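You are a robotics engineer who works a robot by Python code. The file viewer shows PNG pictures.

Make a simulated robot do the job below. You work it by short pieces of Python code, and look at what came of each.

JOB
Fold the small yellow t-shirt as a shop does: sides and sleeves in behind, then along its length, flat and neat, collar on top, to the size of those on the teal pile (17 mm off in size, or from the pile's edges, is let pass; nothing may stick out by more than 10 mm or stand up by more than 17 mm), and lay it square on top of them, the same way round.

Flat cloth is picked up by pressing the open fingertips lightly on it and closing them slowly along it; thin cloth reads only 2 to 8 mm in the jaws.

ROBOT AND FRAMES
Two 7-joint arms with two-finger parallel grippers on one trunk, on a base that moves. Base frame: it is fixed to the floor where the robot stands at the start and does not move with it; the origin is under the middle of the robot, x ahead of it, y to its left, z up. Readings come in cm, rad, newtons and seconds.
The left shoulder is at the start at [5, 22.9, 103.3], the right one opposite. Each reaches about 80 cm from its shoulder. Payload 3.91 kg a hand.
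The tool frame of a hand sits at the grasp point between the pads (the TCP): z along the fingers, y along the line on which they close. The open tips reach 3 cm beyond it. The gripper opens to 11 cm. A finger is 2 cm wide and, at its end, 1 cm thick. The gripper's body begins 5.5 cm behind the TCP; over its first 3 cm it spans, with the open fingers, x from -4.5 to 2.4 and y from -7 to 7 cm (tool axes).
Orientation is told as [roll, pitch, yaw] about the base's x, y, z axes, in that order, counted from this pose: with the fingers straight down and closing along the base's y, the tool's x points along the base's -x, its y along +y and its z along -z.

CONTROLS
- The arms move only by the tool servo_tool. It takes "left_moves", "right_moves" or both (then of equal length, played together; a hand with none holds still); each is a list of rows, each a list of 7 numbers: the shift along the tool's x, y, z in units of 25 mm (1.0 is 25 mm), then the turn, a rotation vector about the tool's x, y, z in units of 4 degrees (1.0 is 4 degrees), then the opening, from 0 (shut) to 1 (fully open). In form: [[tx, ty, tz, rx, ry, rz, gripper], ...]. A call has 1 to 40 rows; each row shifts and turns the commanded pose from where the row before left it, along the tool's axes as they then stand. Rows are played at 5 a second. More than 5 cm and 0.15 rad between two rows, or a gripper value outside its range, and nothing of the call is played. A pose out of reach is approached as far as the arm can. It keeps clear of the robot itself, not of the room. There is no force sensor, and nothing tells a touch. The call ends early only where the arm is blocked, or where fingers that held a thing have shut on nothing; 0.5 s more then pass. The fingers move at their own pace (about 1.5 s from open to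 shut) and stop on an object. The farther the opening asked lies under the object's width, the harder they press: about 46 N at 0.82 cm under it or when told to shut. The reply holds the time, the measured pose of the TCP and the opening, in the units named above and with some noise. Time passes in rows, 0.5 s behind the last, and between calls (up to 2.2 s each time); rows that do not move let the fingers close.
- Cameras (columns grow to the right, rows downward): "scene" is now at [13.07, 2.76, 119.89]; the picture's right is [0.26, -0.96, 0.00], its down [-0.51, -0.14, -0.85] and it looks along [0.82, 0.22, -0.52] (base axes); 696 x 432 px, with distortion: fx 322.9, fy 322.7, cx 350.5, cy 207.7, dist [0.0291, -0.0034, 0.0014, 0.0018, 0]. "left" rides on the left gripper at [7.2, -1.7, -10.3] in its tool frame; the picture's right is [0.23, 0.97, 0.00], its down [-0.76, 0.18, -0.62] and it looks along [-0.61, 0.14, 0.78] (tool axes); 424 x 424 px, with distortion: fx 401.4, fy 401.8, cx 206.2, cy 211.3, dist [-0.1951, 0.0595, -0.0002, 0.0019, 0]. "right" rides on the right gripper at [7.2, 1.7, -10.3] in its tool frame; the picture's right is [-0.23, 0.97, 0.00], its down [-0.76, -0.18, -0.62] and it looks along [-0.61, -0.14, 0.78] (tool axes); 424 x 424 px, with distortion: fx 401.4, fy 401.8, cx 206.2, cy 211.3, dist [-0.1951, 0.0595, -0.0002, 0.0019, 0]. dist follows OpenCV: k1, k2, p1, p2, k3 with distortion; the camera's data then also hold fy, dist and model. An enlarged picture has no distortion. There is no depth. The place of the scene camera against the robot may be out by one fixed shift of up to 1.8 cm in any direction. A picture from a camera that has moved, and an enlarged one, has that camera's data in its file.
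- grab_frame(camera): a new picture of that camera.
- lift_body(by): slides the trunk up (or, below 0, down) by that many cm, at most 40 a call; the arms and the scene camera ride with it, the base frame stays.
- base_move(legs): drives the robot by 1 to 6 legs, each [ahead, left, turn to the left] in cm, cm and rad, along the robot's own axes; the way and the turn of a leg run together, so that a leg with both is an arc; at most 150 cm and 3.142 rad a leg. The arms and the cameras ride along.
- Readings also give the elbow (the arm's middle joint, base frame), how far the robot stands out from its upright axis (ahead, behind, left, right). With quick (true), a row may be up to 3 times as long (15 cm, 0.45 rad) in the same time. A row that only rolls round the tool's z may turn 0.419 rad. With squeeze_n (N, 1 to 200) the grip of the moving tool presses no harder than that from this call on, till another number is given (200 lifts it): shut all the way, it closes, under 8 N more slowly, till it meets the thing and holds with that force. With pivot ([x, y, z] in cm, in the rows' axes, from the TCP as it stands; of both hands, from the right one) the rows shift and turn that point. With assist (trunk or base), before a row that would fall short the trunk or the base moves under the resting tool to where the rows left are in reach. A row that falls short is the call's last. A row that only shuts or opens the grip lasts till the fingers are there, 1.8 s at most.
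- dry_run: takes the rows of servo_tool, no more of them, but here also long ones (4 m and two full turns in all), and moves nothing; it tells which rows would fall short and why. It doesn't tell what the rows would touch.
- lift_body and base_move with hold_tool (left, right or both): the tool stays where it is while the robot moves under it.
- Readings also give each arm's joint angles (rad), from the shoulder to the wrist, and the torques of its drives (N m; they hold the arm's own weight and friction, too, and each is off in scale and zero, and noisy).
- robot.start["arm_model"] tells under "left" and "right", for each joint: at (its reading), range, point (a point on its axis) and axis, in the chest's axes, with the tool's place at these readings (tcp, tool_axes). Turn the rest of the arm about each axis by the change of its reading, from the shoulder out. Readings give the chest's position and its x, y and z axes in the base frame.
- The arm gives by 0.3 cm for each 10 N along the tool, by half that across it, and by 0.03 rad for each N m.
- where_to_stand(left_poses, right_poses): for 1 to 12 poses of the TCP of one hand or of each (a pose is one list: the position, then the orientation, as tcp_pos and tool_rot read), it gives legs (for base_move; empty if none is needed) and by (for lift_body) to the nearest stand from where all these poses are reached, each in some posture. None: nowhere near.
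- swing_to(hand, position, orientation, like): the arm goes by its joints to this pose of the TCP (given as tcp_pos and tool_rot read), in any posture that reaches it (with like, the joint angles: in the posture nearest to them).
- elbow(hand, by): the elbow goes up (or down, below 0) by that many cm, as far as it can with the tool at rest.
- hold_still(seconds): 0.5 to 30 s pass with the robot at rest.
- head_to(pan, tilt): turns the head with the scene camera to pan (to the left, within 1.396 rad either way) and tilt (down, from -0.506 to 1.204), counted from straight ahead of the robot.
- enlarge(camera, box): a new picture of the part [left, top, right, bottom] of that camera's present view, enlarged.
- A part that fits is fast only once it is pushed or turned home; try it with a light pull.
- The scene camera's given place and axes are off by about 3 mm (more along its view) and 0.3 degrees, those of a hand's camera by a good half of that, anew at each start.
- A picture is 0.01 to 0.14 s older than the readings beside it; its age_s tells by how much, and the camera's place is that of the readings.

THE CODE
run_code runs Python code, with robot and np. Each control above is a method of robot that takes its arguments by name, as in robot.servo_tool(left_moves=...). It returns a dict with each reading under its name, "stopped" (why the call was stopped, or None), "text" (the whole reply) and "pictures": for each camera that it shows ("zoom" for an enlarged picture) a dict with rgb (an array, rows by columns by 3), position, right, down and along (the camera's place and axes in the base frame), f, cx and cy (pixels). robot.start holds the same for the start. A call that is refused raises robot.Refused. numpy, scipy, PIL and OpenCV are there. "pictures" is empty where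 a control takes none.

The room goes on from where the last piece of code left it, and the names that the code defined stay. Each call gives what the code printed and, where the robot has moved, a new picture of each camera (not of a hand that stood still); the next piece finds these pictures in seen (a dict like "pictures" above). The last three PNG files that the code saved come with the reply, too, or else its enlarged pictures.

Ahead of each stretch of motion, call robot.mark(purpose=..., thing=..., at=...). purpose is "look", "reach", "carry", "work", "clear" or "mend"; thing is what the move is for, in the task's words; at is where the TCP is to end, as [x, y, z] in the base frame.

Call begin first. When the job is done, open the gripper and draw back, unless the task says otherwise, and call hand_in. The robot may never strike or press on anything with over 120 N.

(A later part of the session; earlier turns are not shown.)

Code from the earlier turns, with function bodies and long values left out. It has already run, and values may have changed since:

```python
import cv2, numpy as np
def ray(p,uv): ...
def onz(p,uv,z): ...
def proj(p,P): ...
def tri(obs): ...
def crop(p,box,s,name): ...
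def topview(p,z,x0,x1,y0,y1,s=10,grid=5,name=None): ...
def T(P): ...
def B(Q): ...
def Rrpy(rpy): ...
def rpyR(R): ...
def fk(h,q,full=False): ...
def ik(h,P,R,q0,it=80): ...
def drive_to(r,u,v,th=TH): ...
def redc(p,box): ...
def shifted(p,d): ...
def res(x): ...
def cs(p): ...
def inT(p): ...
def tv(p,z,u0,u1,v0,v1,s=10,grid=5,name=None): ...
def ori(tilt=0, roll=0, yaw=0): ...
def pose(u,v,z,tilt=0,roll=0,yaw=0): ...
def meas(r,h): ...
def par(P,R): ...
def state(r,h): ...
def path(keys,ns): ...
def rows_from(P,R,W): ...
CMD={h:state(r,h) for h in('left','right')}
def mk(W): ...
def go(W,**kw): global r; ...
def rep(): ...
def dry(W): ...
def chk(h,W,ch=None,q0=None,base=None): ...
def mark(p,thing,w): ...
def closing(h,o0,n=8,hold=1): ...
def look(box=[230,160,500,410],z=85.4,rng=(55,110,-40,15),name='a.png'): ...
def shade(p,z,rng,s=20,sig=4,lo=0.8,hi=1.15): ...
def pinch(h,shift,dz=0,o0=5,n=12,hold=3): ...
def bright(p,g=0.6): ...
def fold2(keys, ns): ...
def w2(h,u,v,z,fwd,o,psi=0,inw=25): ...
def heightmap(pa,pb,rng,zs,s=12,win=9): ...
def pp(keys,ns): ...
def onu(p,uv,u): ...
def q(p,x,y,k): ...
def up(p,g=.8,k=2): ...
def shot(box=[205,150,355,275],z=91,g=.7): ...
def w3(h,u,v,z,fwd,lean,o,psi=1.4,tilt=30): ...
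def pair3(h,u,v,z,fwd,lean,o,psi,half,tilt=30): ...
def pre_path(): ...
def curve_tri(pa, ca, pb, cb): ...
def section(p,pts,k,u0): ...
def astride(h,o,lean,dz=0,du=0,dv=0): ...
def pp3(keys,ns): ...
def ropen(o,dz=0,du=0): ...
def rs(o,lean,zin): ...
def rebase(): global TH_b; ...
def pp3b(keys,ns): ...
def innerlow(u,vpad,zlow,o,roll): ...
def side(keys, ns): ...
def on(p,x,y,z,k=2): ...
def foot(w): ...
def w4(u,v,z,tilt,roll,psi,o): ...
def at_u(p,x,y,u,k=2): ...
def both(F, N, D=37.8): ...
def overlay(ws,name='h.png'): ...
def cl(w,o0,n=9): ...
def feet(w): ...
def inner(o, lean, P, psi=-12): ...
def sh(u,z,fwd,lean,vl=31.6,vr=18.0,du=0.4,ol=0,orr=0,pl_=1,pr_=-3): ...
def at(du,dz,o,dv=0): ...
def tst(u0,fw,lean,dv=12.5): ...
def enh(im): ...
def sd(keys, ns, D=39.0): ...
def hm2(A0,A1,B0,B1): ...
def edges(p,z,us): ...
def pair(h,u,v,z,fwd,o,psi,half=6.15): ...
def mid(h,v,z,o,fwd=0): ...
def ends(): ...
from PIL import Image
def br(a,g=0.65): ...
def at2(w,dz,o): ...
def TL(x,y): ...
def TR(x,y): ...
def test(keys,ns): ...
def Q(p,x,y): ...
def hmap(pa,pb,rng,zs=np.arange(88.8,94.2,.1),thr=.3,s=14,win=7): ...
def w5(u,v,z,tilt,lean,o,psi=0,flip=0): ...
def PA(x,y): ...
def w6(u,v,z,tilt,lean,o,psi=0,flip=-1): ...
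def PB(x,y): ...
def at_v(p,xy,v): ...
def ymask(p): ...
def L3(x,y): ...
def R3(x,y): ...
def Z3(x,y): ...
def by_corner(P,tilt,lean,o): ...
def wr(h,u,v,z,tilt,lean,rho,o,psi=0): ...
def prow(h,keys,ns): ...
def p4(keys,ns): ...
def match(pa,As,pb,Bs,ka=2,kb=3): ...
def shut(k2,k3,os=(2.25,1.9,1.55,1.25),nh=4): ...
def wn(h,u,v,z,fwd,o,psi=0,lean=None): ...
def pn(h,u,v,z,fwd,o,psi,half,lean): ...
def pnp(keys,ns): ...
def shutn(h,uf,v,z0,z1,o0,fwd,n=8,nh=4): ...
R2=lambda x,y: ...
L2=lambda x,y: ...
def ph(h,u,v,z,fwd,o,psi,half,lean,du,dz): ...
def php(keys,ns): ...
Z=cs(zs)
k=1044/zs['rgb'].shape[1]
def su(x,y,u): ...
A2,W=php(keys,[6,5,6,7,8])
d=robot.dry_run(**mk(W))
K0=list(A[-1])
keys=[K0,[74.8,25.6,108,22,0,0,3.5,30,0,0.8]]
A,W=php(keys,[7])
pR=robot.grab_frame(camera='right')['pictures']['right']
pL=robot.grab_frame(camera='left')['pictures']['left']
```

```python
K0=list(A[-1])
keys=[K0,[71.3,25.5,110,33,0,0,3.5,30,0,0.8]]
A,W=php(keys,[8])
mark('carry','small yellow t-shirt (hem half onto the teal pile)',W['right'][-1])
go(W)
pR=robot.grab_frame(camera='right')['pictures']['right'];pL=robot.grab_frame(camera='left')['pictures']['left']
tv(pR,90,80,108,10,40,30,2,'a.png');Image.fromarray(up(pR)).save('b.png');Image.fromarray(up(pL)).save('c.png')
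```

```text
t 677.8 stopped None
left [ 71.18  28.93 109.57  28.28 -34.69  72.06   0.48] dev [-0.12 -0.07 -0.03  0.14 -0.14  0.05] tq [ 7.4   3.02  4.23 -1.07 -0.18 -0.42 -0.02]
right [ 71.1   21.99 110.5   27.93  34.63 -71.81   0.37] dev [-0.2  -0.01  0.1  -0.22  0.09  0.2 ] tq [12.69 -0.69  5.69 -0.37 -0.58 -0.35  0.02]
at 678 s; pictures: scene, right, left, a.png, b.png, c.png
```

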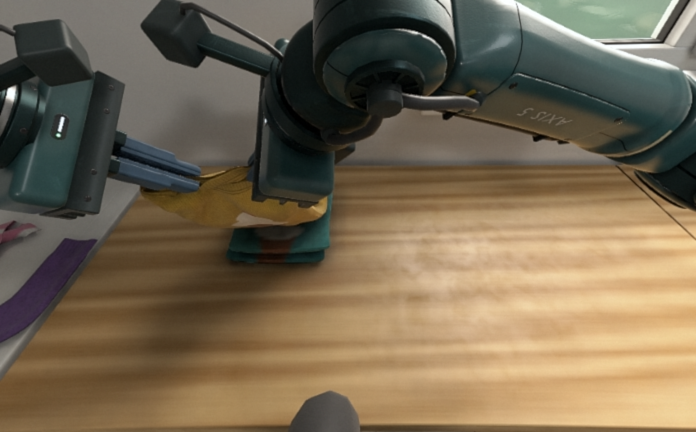

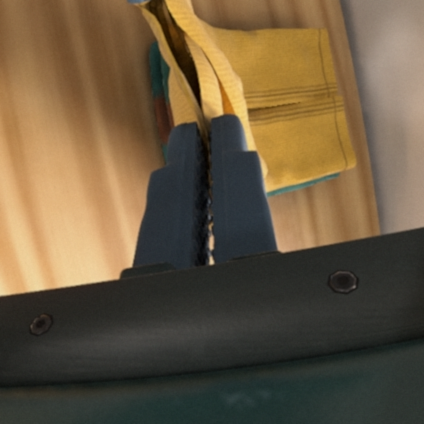

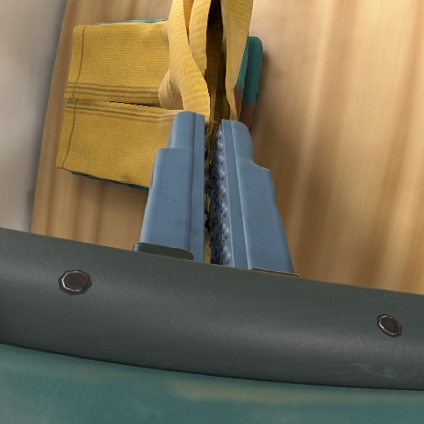

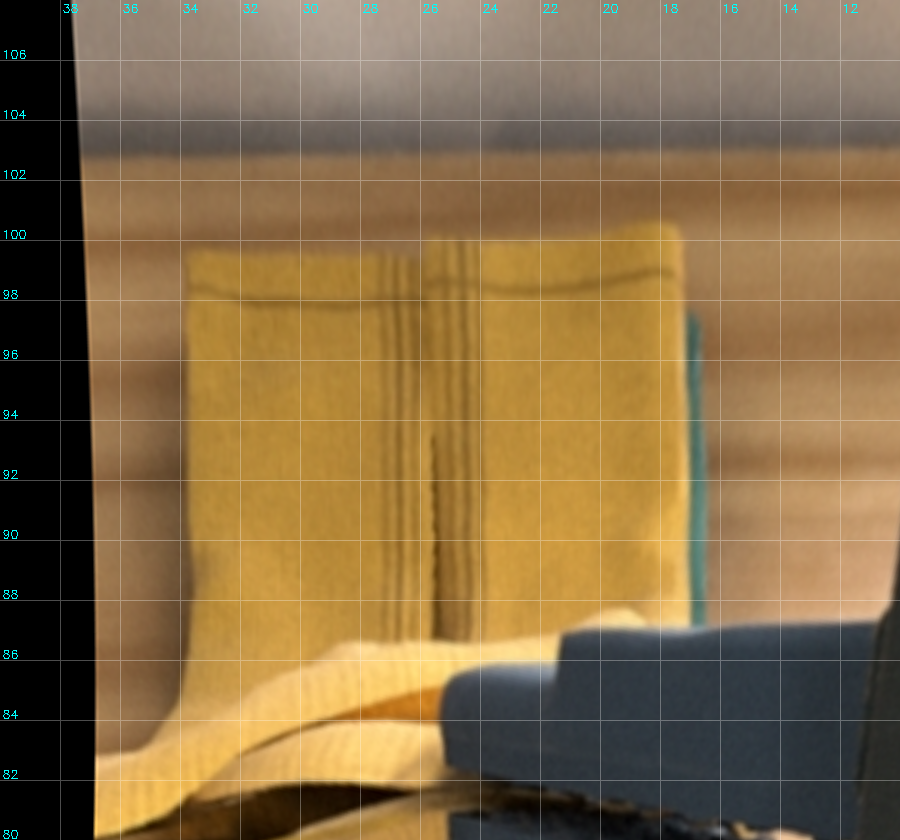

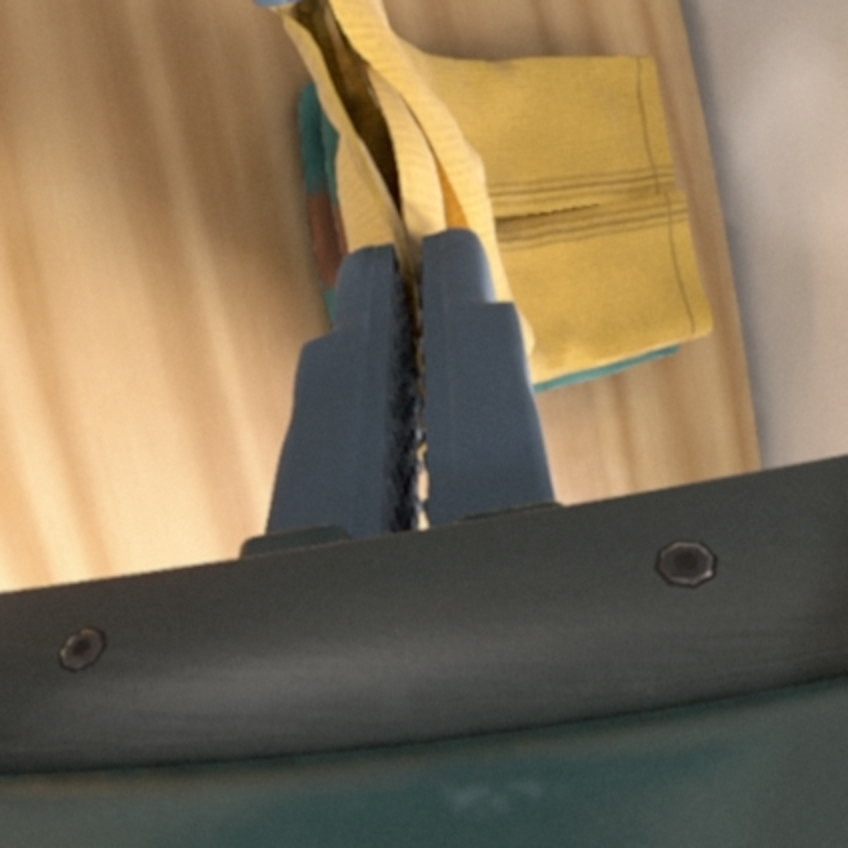

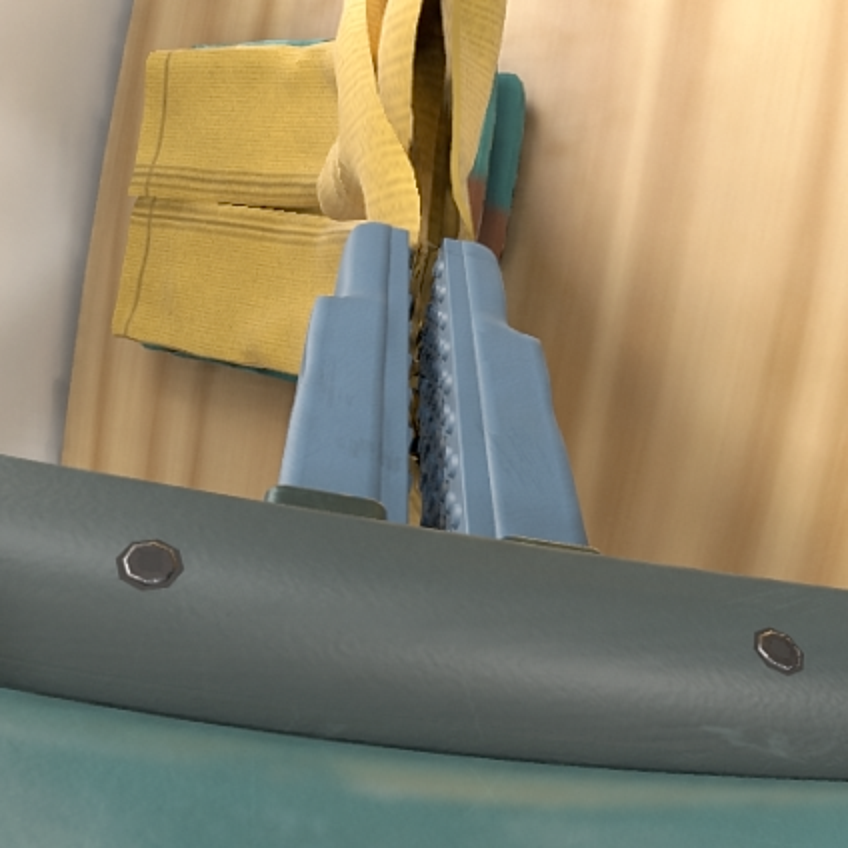

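```python
for nm,a,b in[('hemL',(653,57),(112,336)),('hemR',(711,329),(148,52)),('mid',(683,190),(128,195))]:
    X,e=tri([Q(pR,*a),Q(pL,*b)]);print(nm,T(X),e)
zl=robot.enlarge(camera='left',box=[110,0,260,150])['pictures']['zoom']
zr=robot.enlarge(camera='right',box=[140,0,300,200])['pictures']['zoom']
zs=robot.enlarge(camera='scene',box=[130,140,350,280])['pictures']['zoom']
Image.fromarray(up(zl)).save('a.png');Image.fromarray(up(zr)).save('b.png')
Image.fromarray(bright(zs,.7)).resize((1044,651),Image.BICUBIC).save('c.png')
```

```text
hemL [100.52  34.04  89.18] [0.16735305450392507, 0.14873415026382567]
hemR [99.85 17.63 90.8 ] [1.697826471099048, 1.7186990690480195]
mid [99.68 25.8  90.46] [0.916286542936898, 0.9046621453945317]
at 678 s; pictures: a.png, b.png, c.png
```

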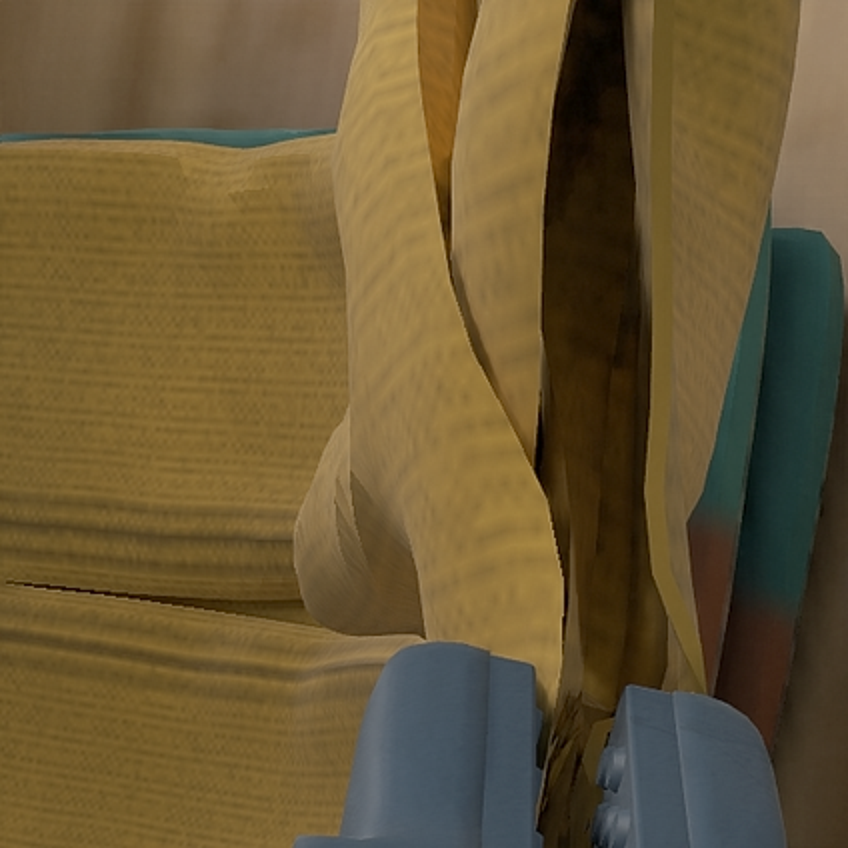

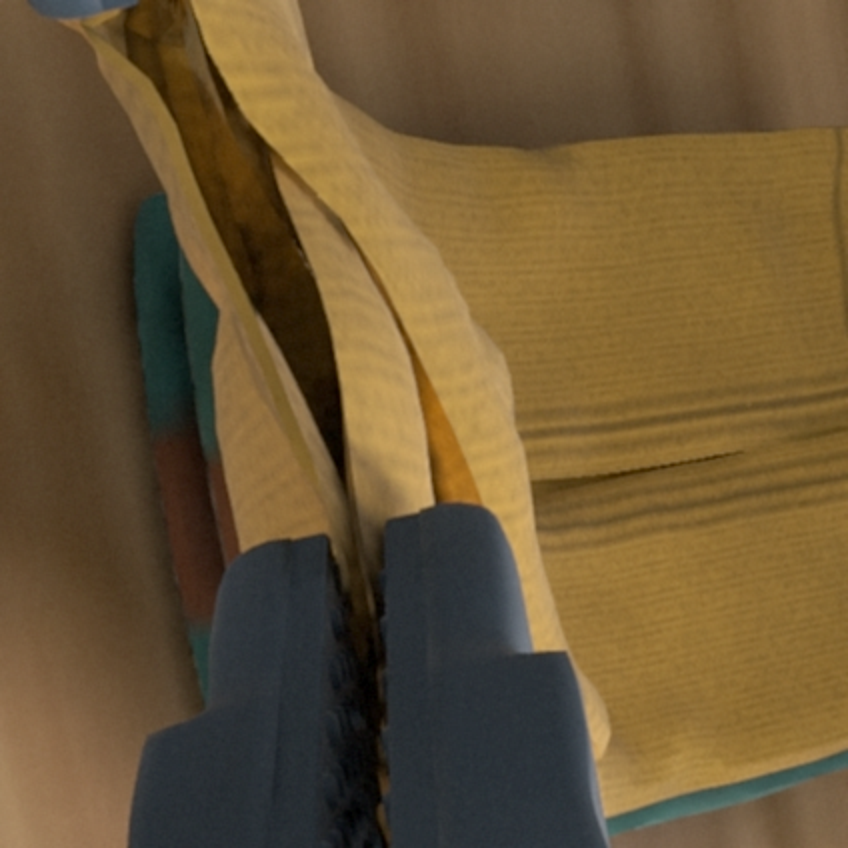

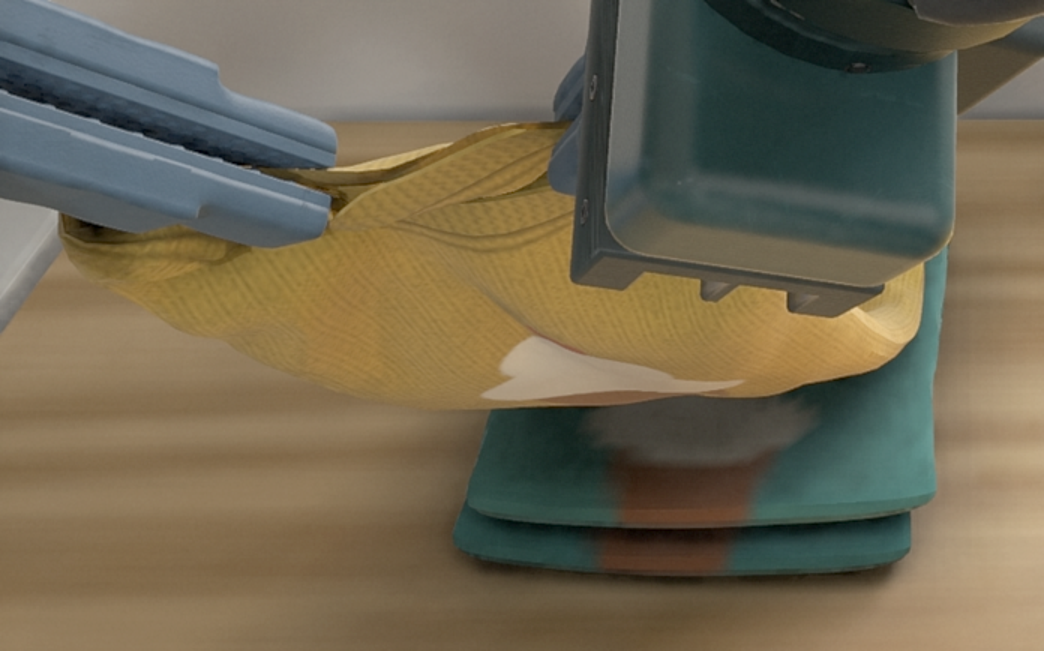

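```python
Z=cs(zs);k=1044/zs['rgb'].shape[1];print(zs['rgb'].shape, 651/zs['rgb'].shape[0],k)
for u in(71,72,74): print(u,at_u(Z,60,225,u,k),at_u(Z,330,210,u,k))
print('pile near corners',on(Z,455,545,86,k),on(Z,910,555,86,k),on(Z,468,505,88.5,k),on(Z,935,495,88.5,k))
K0=list(A[-1])
for f in(0,5,10,15,20):
    keys=[K0,[77,25.3,106.5,26,0,0,3.5,30,0,0.8],[83,25.1,104,22,0,0,3.5,30,0,0.7],[90,24.9,99.5,(22+f)/2,0,0,3.5,30,-0.4,0.4],[96,24.7,92.5,f,0,0,3.5,30,-0.8,0],[101,24.7,93,f+4,0,0,3.5,30,-0.8,0]]
    A2,W=php(keys,[6,6,7,8,5])
    d=robot.dry_run(**mk(W));print(f,d['text'][:300])
```

```text
(434, 696, 3) 1.5 1.5
71 [ 71.    35.34 108.53] [ 71.    28.94 108.99]
72 [ 72.    36.16 107.72] [ 72.    29.52 108.19]
74 [ 74.    37.81 106.09] [ 74.   30.7 106.6]
pile near corners [79.68 34.34 86.  ] [79.23 17.2  86.  ] [79.52 33.19 88.5 ] [80.02 16.21 88.5 ]
0 left hand would fall short: row 30, 31 (row 30: the arm is stretched; short by 1.2 cm and 0.017 rad; no clear posture reaches the last pose from here; it does with the base 10.0 cm ahead and 0.0 to the left; it does with the tool turned by [0.035, -0.454, 0.262] rad about the base axes; with assist 
5 right hand would fall short: row 27, 28, 29, 30, 31, 32 (row 27: the arm is stretched; short by 0.7 cm and 0.0 rad; no clear posture reaches the last pose from here; it does with the base 10.0 cm ahead and 0.0 to the left; with assist the robot looks for a place from which the rows are in reach)
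10 right hand would fall short: row 29, 30, 31 (row 29: the arm is stretched; short by 1.3 cm and 0.017 rad; no clear posture reaches the last pose from here; it does with the base 10.0 cm ahead and 0.0 to the left; it does with the tool turned by [0.122, -0.436, -0.262] rad about the base axes; with a
15 right hand would fall short: row 30, 31, 32 (row 30: the arm is stretched; short by 0.5 cm and 0.0 rad; no clear posture reaches the last pose from here; it does with the base 10.0 cm ahead and 0.0 to the left; it does with the tool turned by [0.14, -0.436, -0.244] rad about the base axes; with assi
20 every row is in reach
at 678 s; pictures: scene
```

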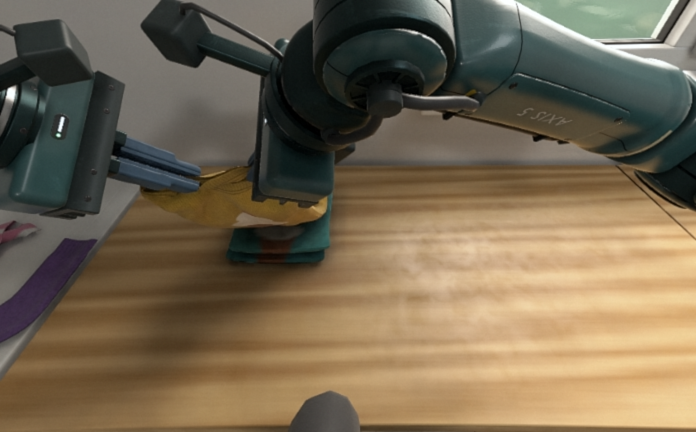

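```python
keys=[K0,[77.5,25.3,108.8,26,0,0,3.5,30,0,0.8],[83.5,25.0,106,20,0,0,3.5,30,0,0.7],[89.5,24.8,101.3,16,0,0,3.5,30,-0.3,0.5]]
A,W=php(keys,[6,6,7])
mark('work','small yellow t-shirt (fold along its length)',W['right'][-1])
go(W)
pR=robot.grab_frame(camera='right')['pictures']['right'];pL=robot.grab_frame(camera='left')['pictures']['left']
zs=robot.enlarge(camera='scene',box=[175,130,385,275])['pictures']['zoom']
Image.fromarray(bright(zs,.7)).resize((1044,651),Image.BICUBIC).save('a.png')
Image.fromarray(up(pR)).save('b.png');Image.fromarray(up(pL)).save('c.png')
```

```text
t 682.3 stopped None
left [ 89.21  28.28 101.1   13.88 -31.03  81.84   0.48] dev [-0.14 -0.02  0.05  0.07 -0.04  0.  ] tq [13.79  2.23  5.08  2.16  0.16 -0.3   0.08]
right [ 89.48  21.24 101.68  13.81  31.12 -81.54   0.37] dev [-0.17 -0.06  0.13  0.    0.13  0.31] tq [17.59 -0.48  5.37  2.34 -0.16 -0.36  0.12]
at 683 s; pictures: scene, right, left, a.png, b.png, c.png
```

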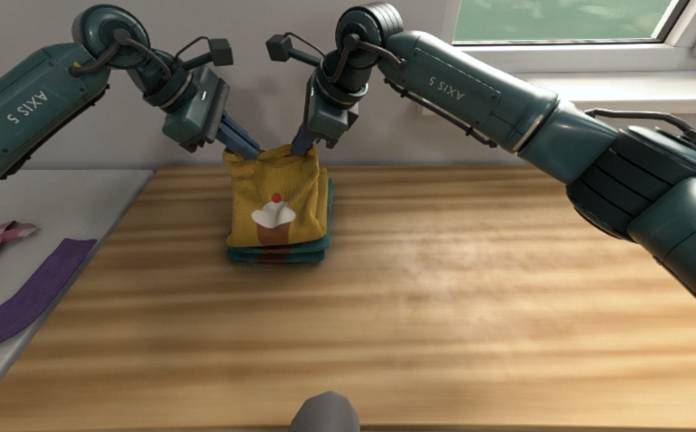

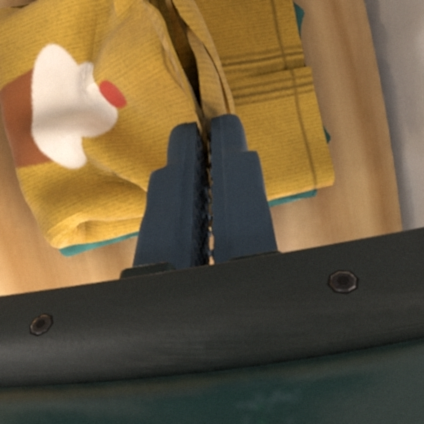

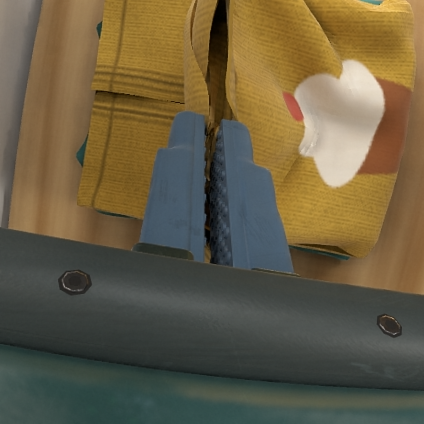

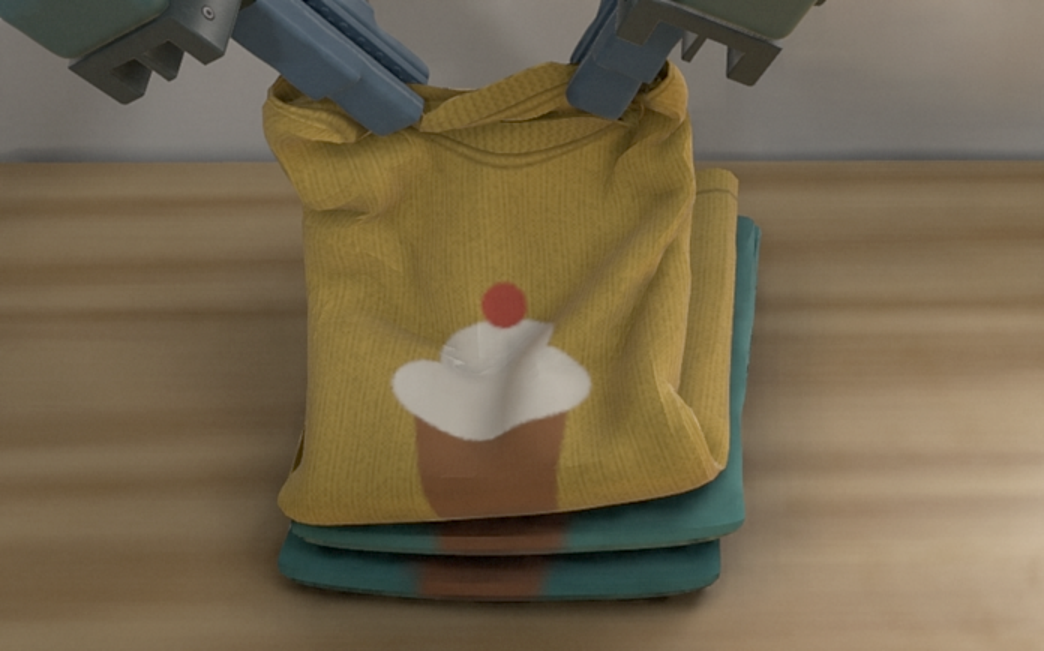

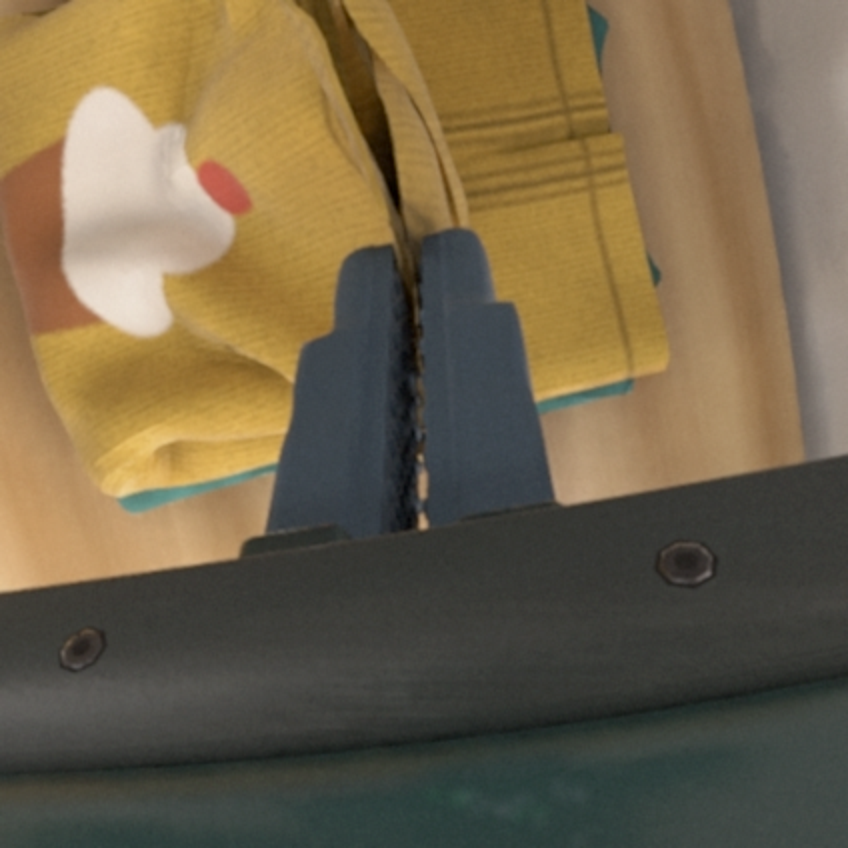

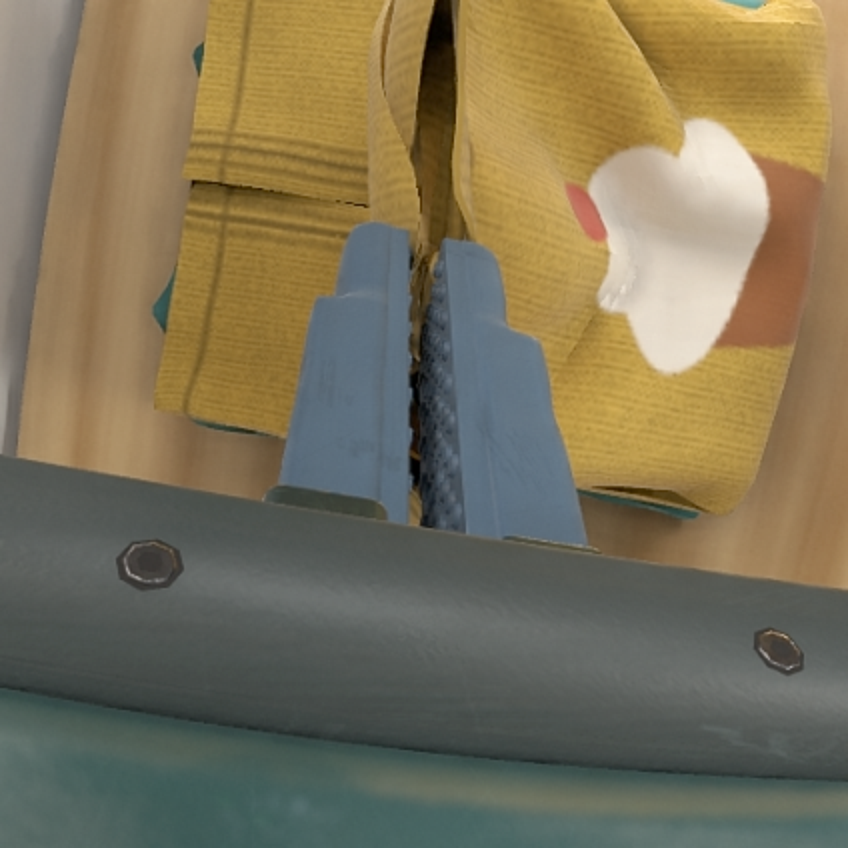

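```python
Z=cs(zs);k=1.5
for nm,obs in[('foldR',[q(Z,722,468,k),Q(pR,110,492),Q(pL,820,10)]),('foldL',[q(Z,283,508,k),Q(pL,728,510)]),('cherry',[q(Z,504,304,k),Q(pR,224,186),Q(pL,585,208)]),
 ('creamR',[q(Z,591,385,k),Q(pR,155,335),Q(pL,705,120)]),('creamL',[q(Z,392,385,k),Q(pR,103,87),Q(pL,672,374)]),('hemR',[q(Z,737,172,k),Q(pR,667,368)]),('mid',[Q(pR,622,135),Q(pL,185,180)])]:
    X,e=tri(obs);print(nm,T(X),np.round(e,1))
for z in(90,91): print('fold',z,[on(Z,x,y,z,k) for x,y in[(305,525),(440,520),(560,510),(700,485)]])
for u in(88,89,90):print('sh',u,at_u(Z,263,115,u,k),at_u(Z,688,95,u,k))
tv(pL,90.3,74,106,10,40,28,2,'a.png');tv(pR,90.3,74,106,10,40,28,2,'b.png')
```

```text
foldR [80.45 17.08 91.12] [2.9 4.6 3. ]
foldL [79.48 32.94 89.97] [4.  3.2]
cherry [86.2  25.27 94.3 ] [3.8 2.  5.4]
creamR [83.33 21.78 92.72] [3.3 0.8 3.9]
creamL [83.03 29.11 92.97] [3.9 4.8 5.9]
hemR [99.95 17.35 90.53] [0.3 0.2]
mid [99.66 25.67 90.5 ] [1.7 1.7]
fold 90 [array([78.61, 32.11, 90.  ]), array([78.86, 27.23, 90.  ]), array([79.35, 22.9 , 90.  ]), array([80.6 , 17.81, 90.  ])]
fold 91 [array([77.76, 31.64, 91.  ]), array([78.  , 26.88, 91.  ]), array([78.48, 22.65, 91.  ]), array([79.7 , 17.69, 91.  ])]
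sh 88 [ 88.    33.33 101.54] [ 88.    18.   102.42]
sh 89 [ 89.    33.79 100.88] [ 89.    18.11 101.78]
sh 90 [ 90.    34.25 100.22] [ 90.    18.23 101.14]
at 683 s; pictures: a.png, b.png
```

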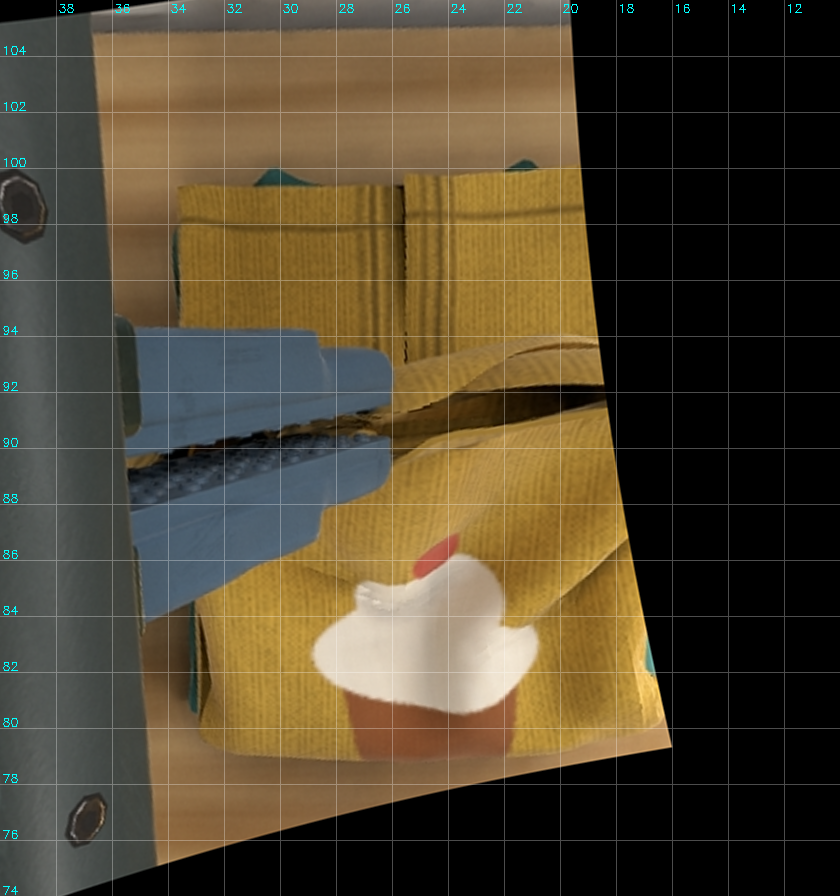

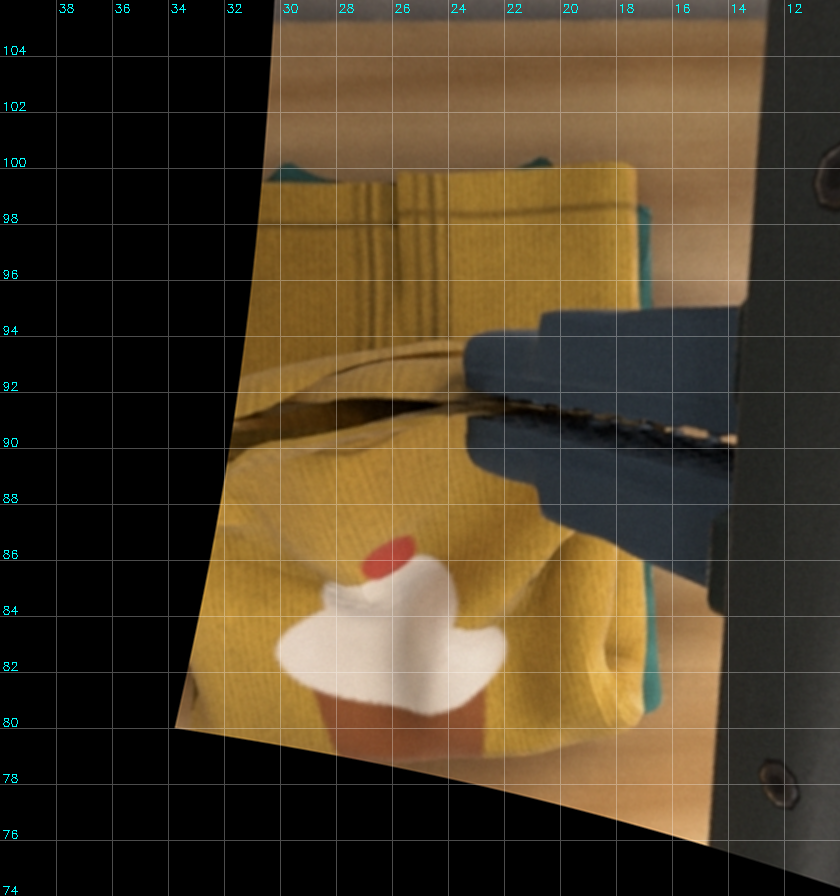

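```python
K0=list(A[-1])
keys=[K0,[93.3,24.65,97.2,14,0,0,3.6,30,-0.5,0.25],[95.7,24.55,92.8,13,0,0,3.7,30,-0.7,0.1]]
A2,W=php(keys,[6,7])
d=robot.dry_run(**mk(W));print(d['text'][:300])
def views(box=[175,130,385,275],z=91):
    global pR,pL,zs,Z
    pR=robot.grab_frame(camera='right')['pictures']['right'];pL=robot.grab_frame(camera='left')['pictures']['left']
    zs=robot.enlarge(camera='scene',box=box)['pictures']['zoom'];Z=cs(zs)
    Image.fromarray(bright(zs,.7)).resize((1044,651),Image.BICUBIC).save('a.png')
    Image.fromarray(up(pR)).save('b.png');Image.fromarray(up(pL)).save('c.png')
if 'every row is in reach' in d['text']:
    mark('work','small yellow t-shirt (fold along its length)',W['right'][-1])
    go(W);A=A2;views()
```

```text
every row is in reach
t 686.3 stopped None
left [ 95.27  28.18  92.73  11.31 -30.83  83.24   0.48] dev [-0.08 -0.07 -0.02  0.08 -0.18 -0.18] tq [15.75  1.93  4.39  2.52  0.24 -0.11  0.07]
right [ 95.89  20.84  92.98  11.17  30.82 -83.19   0.37] dev [-0.16 -0.01  0.13 -0.07  0.18  0.23] tq [18.35 -0.67  3.04  2.94 -0.1  -0.3   0.12]
at 686 s; pictures: scene, right, left, a.png, b.png, c.png
```

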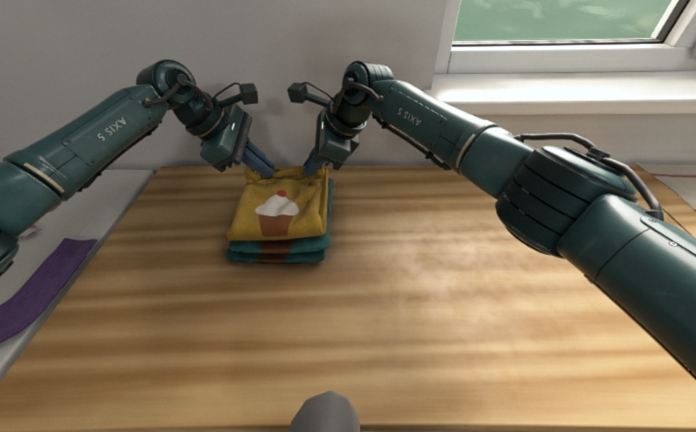

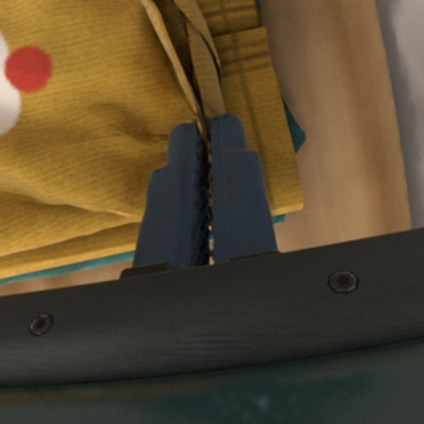

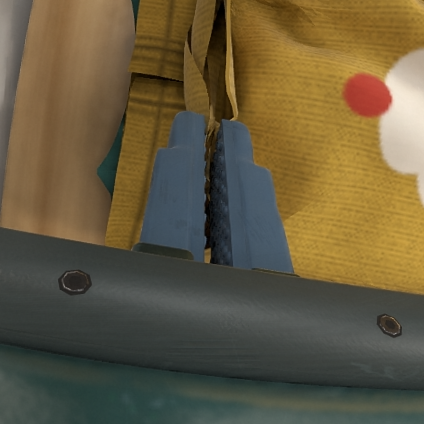

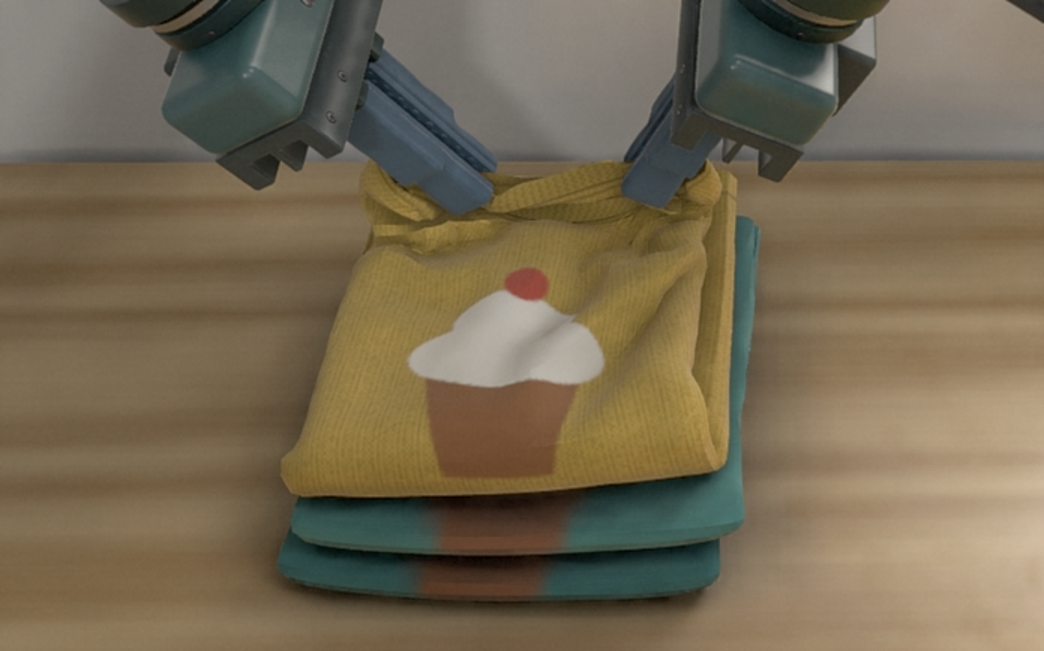

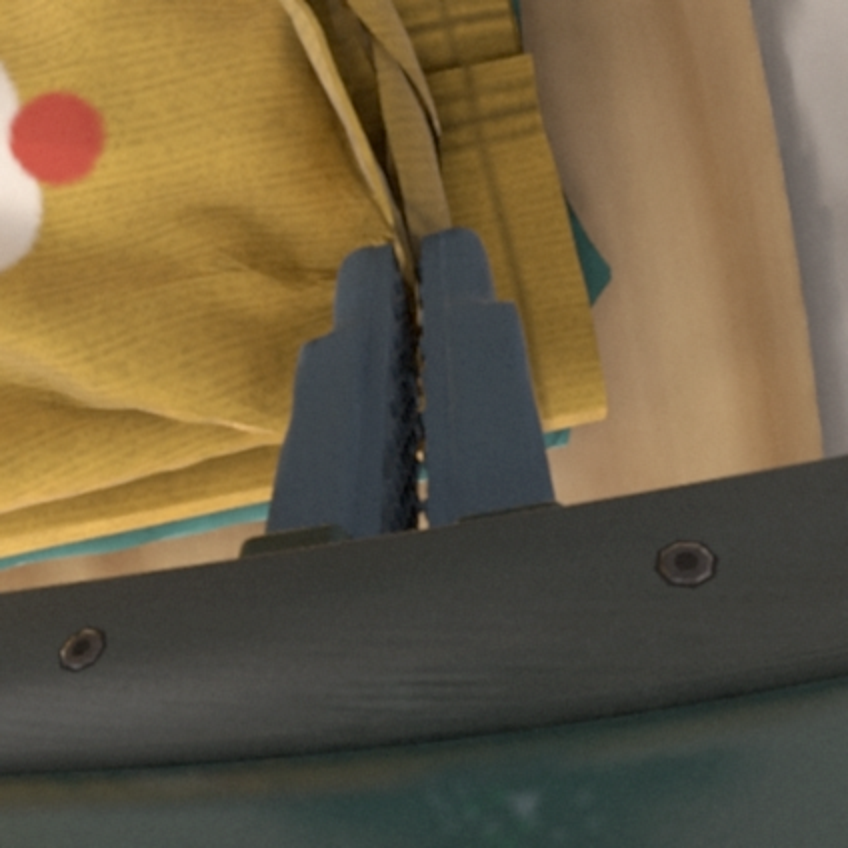

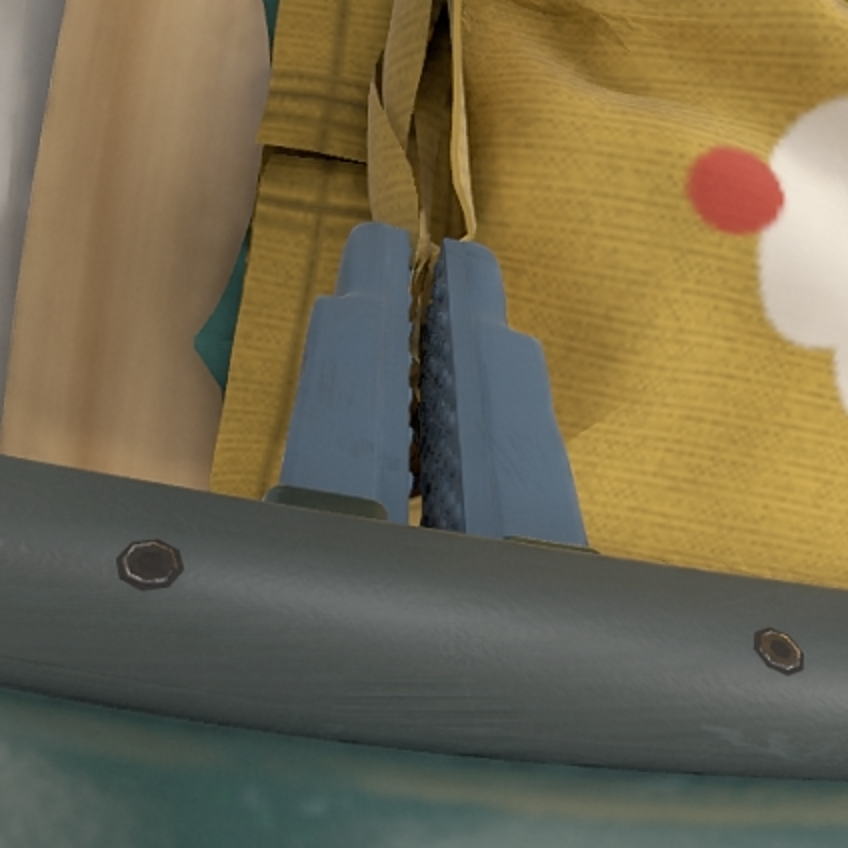

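```python
k=1.5
X,e=tri([q(Z,527,284,k),Q(pR,57,138),Q(pL,735,190)]);print('cherry',T(X),e)
X,e=tri([Q(pR,530,55),Q(pL,258,145)]);print('hem mid',T(X),e)
for z in(89.5,90,90.5,91): print('fold',z,[on(Z,x,y,z,k) for x,y in[(298,495),(440,497),(560,490),(715,473)]])
print('pile top shirt near edge',[on(Z,x,y,88.3,k) for x,y in[(296,538),(440,548),(560,547),(735,528)]])
for z in (91,92):
  print('left side',z,[on(Z,x,y,z,k) for x,y in[(282,462),(312,380),(360,255),(372,225),(361,180)]])
  print('right side',z,[on(Z,x,y,z,k) for x,y in[(727,460),(713,440),(693,375),(705,255),(720,180)]])
print('hem half right',[on(Z,x,y,90.2,k) for x,y in[(728,450),(732,300),(737,178)]])
tv(Z,91,74,106,10,40,28,2,'a.png')
zz=robot.enlarge(camera='scene',box=[235,150,340,215])['pictures']['zoom']
Image.fromarray(bright(zz,.7)).resize((1392,868),Image.BICUBIC).save('b.png')
```

```text
cherry [89.68 25.24 92.33] [2.7611477774175226, 3.154890953034811, 5.669211159609479]
hem mid [99.61 25.61 90.83] [3.9328331368806078, 4.013113705860134]
fold 89.5 [array([80.52, 33.01, 89.5 ]), array([80.42, 27.64, 89.5 ]), array([80.79, 23.17, 89.5 ]), array([81.67, 17.34, 89.5 ])]
fold 90 [array([80.07, 32.77, 90.  ]), array([79.98, 27.46, 90.  ]), array([80.34, 23.04, 90.  ]), array([81.21, 17.29, 90.  ])]
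fold 90.5 [array([79.62, 32.53, 90.5 ]), array([79.53, 27.28, 90.5 ]), array([79.89, 22.92, 90.5 ]), array([80.75, 17.23, 90.5 ])]
fold 91 [array([79.18, 32.28, 91.  ]), array([79.09, 27.1 , 91.  ]), array([79.44, 22.79, 91.  ]), array([80.29, 17.18, 91.  ])]
pile top shirt near edge [array([79.42, 33.09, 88.3 ]), array([78.94, 27.56, 88.3 ]), array([79.  , 23.07, 88.3 ]), array([79.94, 16.54, 88.3 ])]
left side 91 [array([80.81, 33.32, 91.  ]), array([85.23, 33.37, 91.  ]), array([93.09, 33.36, 91.  ]), array([95.21, 33.34, 91.  ]), array([98.61, 34.64, 91.  ])]
right side 91 [array([80.95, 16.77, 91.  ]), array([81.98, 17.36, 91.  ]), array([85.55, 18.37, 91.  ]), array([93.13, 18.38, 91.  ]), array([98.67, 18.05, 91.  ])]
left side 92 [array([79.88, 32.81, 92.  ]), array([84.18, 32.85, 92.  ]), array([91.84, 32.85, 92.  ]), array([93.92, 32.82, 92.  ]), array([97.22, 34.09, 92.  ])]
right side 92 [array([80.01, 16.68, 92.  ]), array([81.02, 17.25, 92.  ]), array([84.5 , 18.23, 92.  ]), array([91.89, 18.24, 92.  ]), array([97.29, 17.92, 92.  ])]
hem half right [array([82.22, 16.84, 90.2 ]), array([91.06, 17.14, 90.2 ]), array([99.94, 17.35, 90.2 ])]
at 686 s; pictures: a.png, b.png
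```

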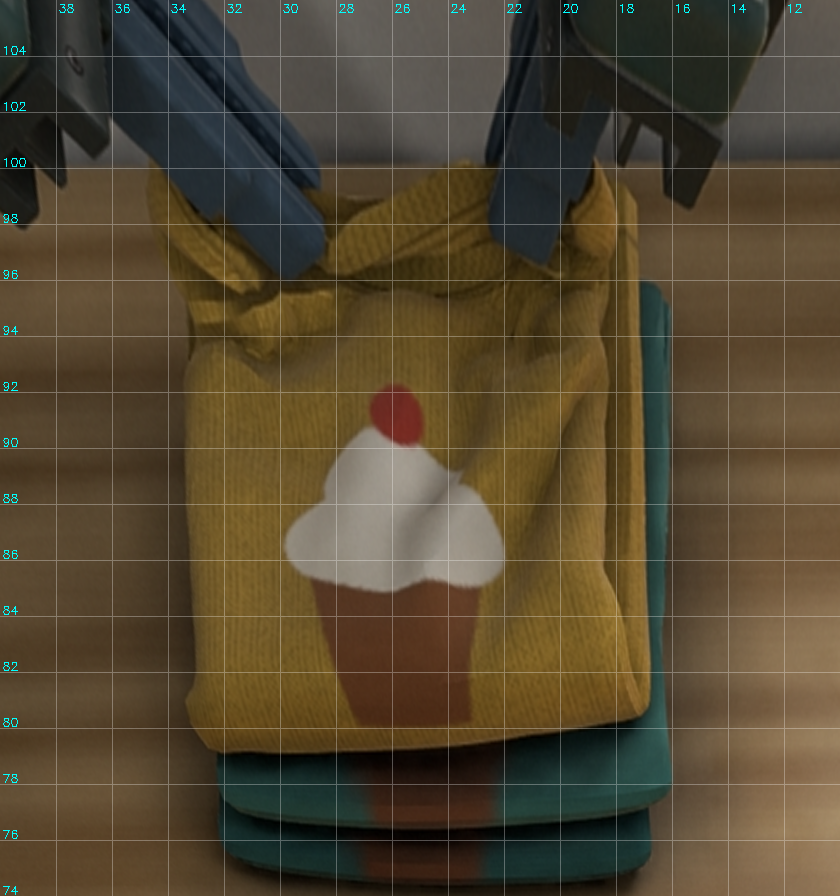

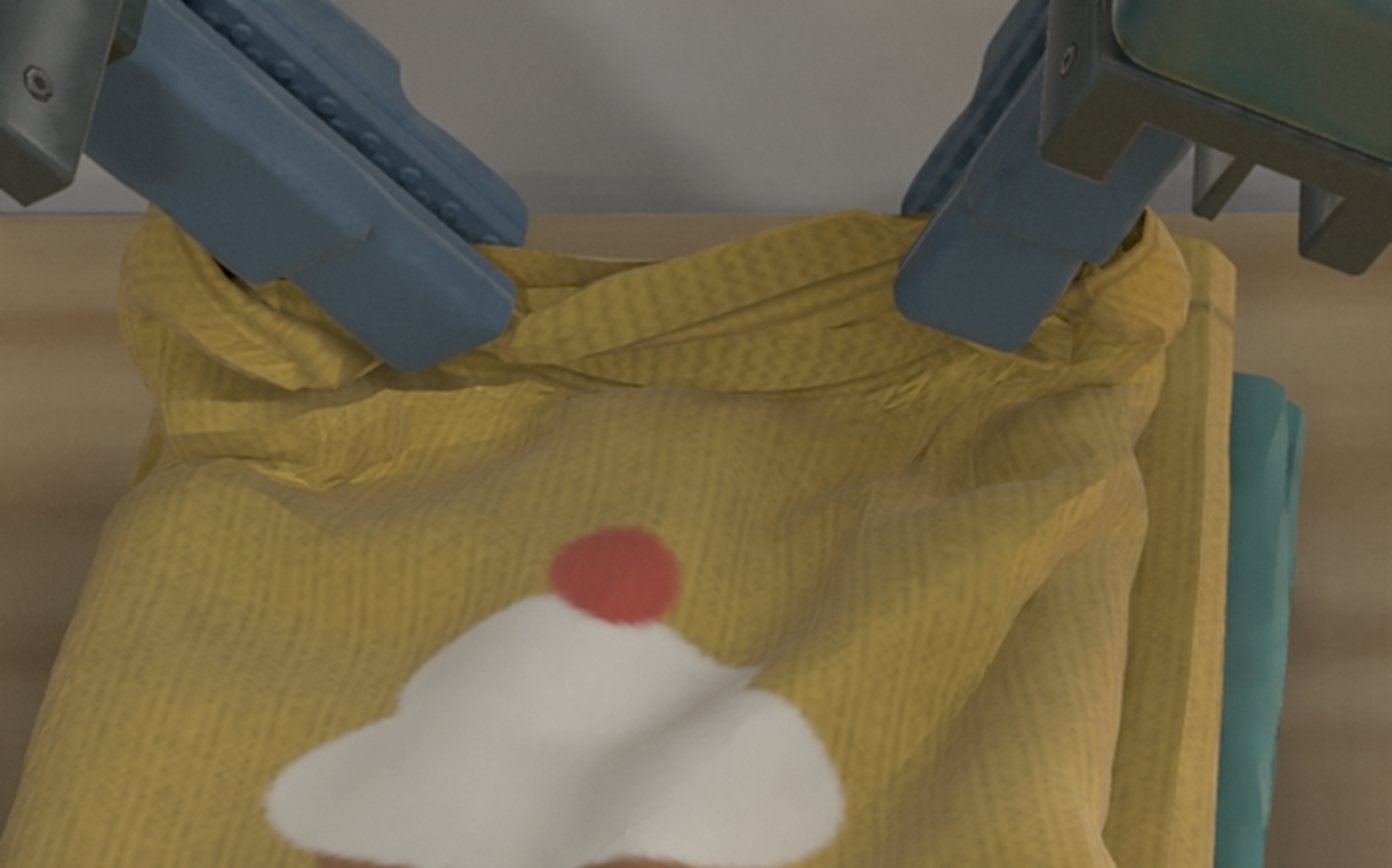

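```python
S=cs(robot.grab_frame(camera='scene')['pictures']['scene'])
for nm,(x,y) in dict(cherry=(283.3,214),tipL=(264,175),tipR=(313,174),front=(289,193),creamL=(253,231),creamR=(305,230)).items():
    print(nm,on(S,x,y,88.9,1))
print(feet(CMD['left']),feet(CMD['right']))
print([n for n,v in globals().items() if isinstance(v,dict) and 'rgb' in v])
```

```text
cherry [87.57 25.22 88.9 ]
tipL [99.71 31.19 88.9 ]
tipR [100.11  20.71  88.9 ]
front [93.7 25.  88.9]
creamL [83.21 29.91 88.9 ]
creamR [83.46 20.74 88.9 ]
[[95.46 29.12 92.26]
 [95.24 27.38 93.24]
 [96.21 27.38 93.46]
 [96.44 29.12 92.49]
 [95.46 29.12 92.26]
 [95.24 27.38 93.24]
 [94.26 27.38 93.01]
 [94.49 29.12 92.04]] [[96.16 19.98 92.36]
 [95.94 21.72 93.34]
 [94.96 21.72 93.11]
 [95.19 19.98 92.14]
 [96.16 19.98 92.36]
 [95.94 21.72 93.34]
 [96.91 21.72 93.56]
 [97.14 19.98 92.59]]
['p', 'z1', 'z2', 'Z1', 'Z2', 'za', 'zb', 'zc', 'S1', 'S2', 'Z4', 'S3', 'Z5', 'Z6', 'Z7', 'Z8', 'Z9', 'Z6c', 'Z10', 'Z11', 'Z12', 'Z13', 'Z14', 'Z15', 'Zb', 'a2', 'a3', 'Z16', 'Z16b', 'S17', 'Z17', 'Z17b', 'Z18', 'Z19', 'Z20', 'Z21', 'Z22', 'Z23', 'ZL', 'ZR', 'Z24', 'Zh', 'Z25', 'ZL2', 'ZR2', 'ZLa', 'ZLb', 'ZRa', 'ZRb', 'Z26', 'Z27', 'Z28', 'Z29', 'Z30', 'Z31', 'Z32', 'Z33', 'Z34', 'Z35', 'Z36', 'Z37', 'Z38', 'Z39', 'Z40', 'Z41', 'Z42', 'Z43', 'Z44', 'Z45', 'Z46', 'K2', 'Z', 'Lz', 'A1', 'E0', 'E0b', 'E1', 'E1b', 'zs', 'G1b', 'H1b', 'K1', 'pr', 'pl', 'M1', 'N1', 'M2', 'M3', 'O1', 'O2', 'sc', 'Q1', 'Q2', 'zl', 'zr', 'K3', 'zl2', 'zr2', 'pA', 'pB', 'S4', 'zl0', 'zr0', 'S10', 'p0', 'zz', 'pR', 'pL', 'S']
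at 686 s; pictures: none, as the robot has not moved
```

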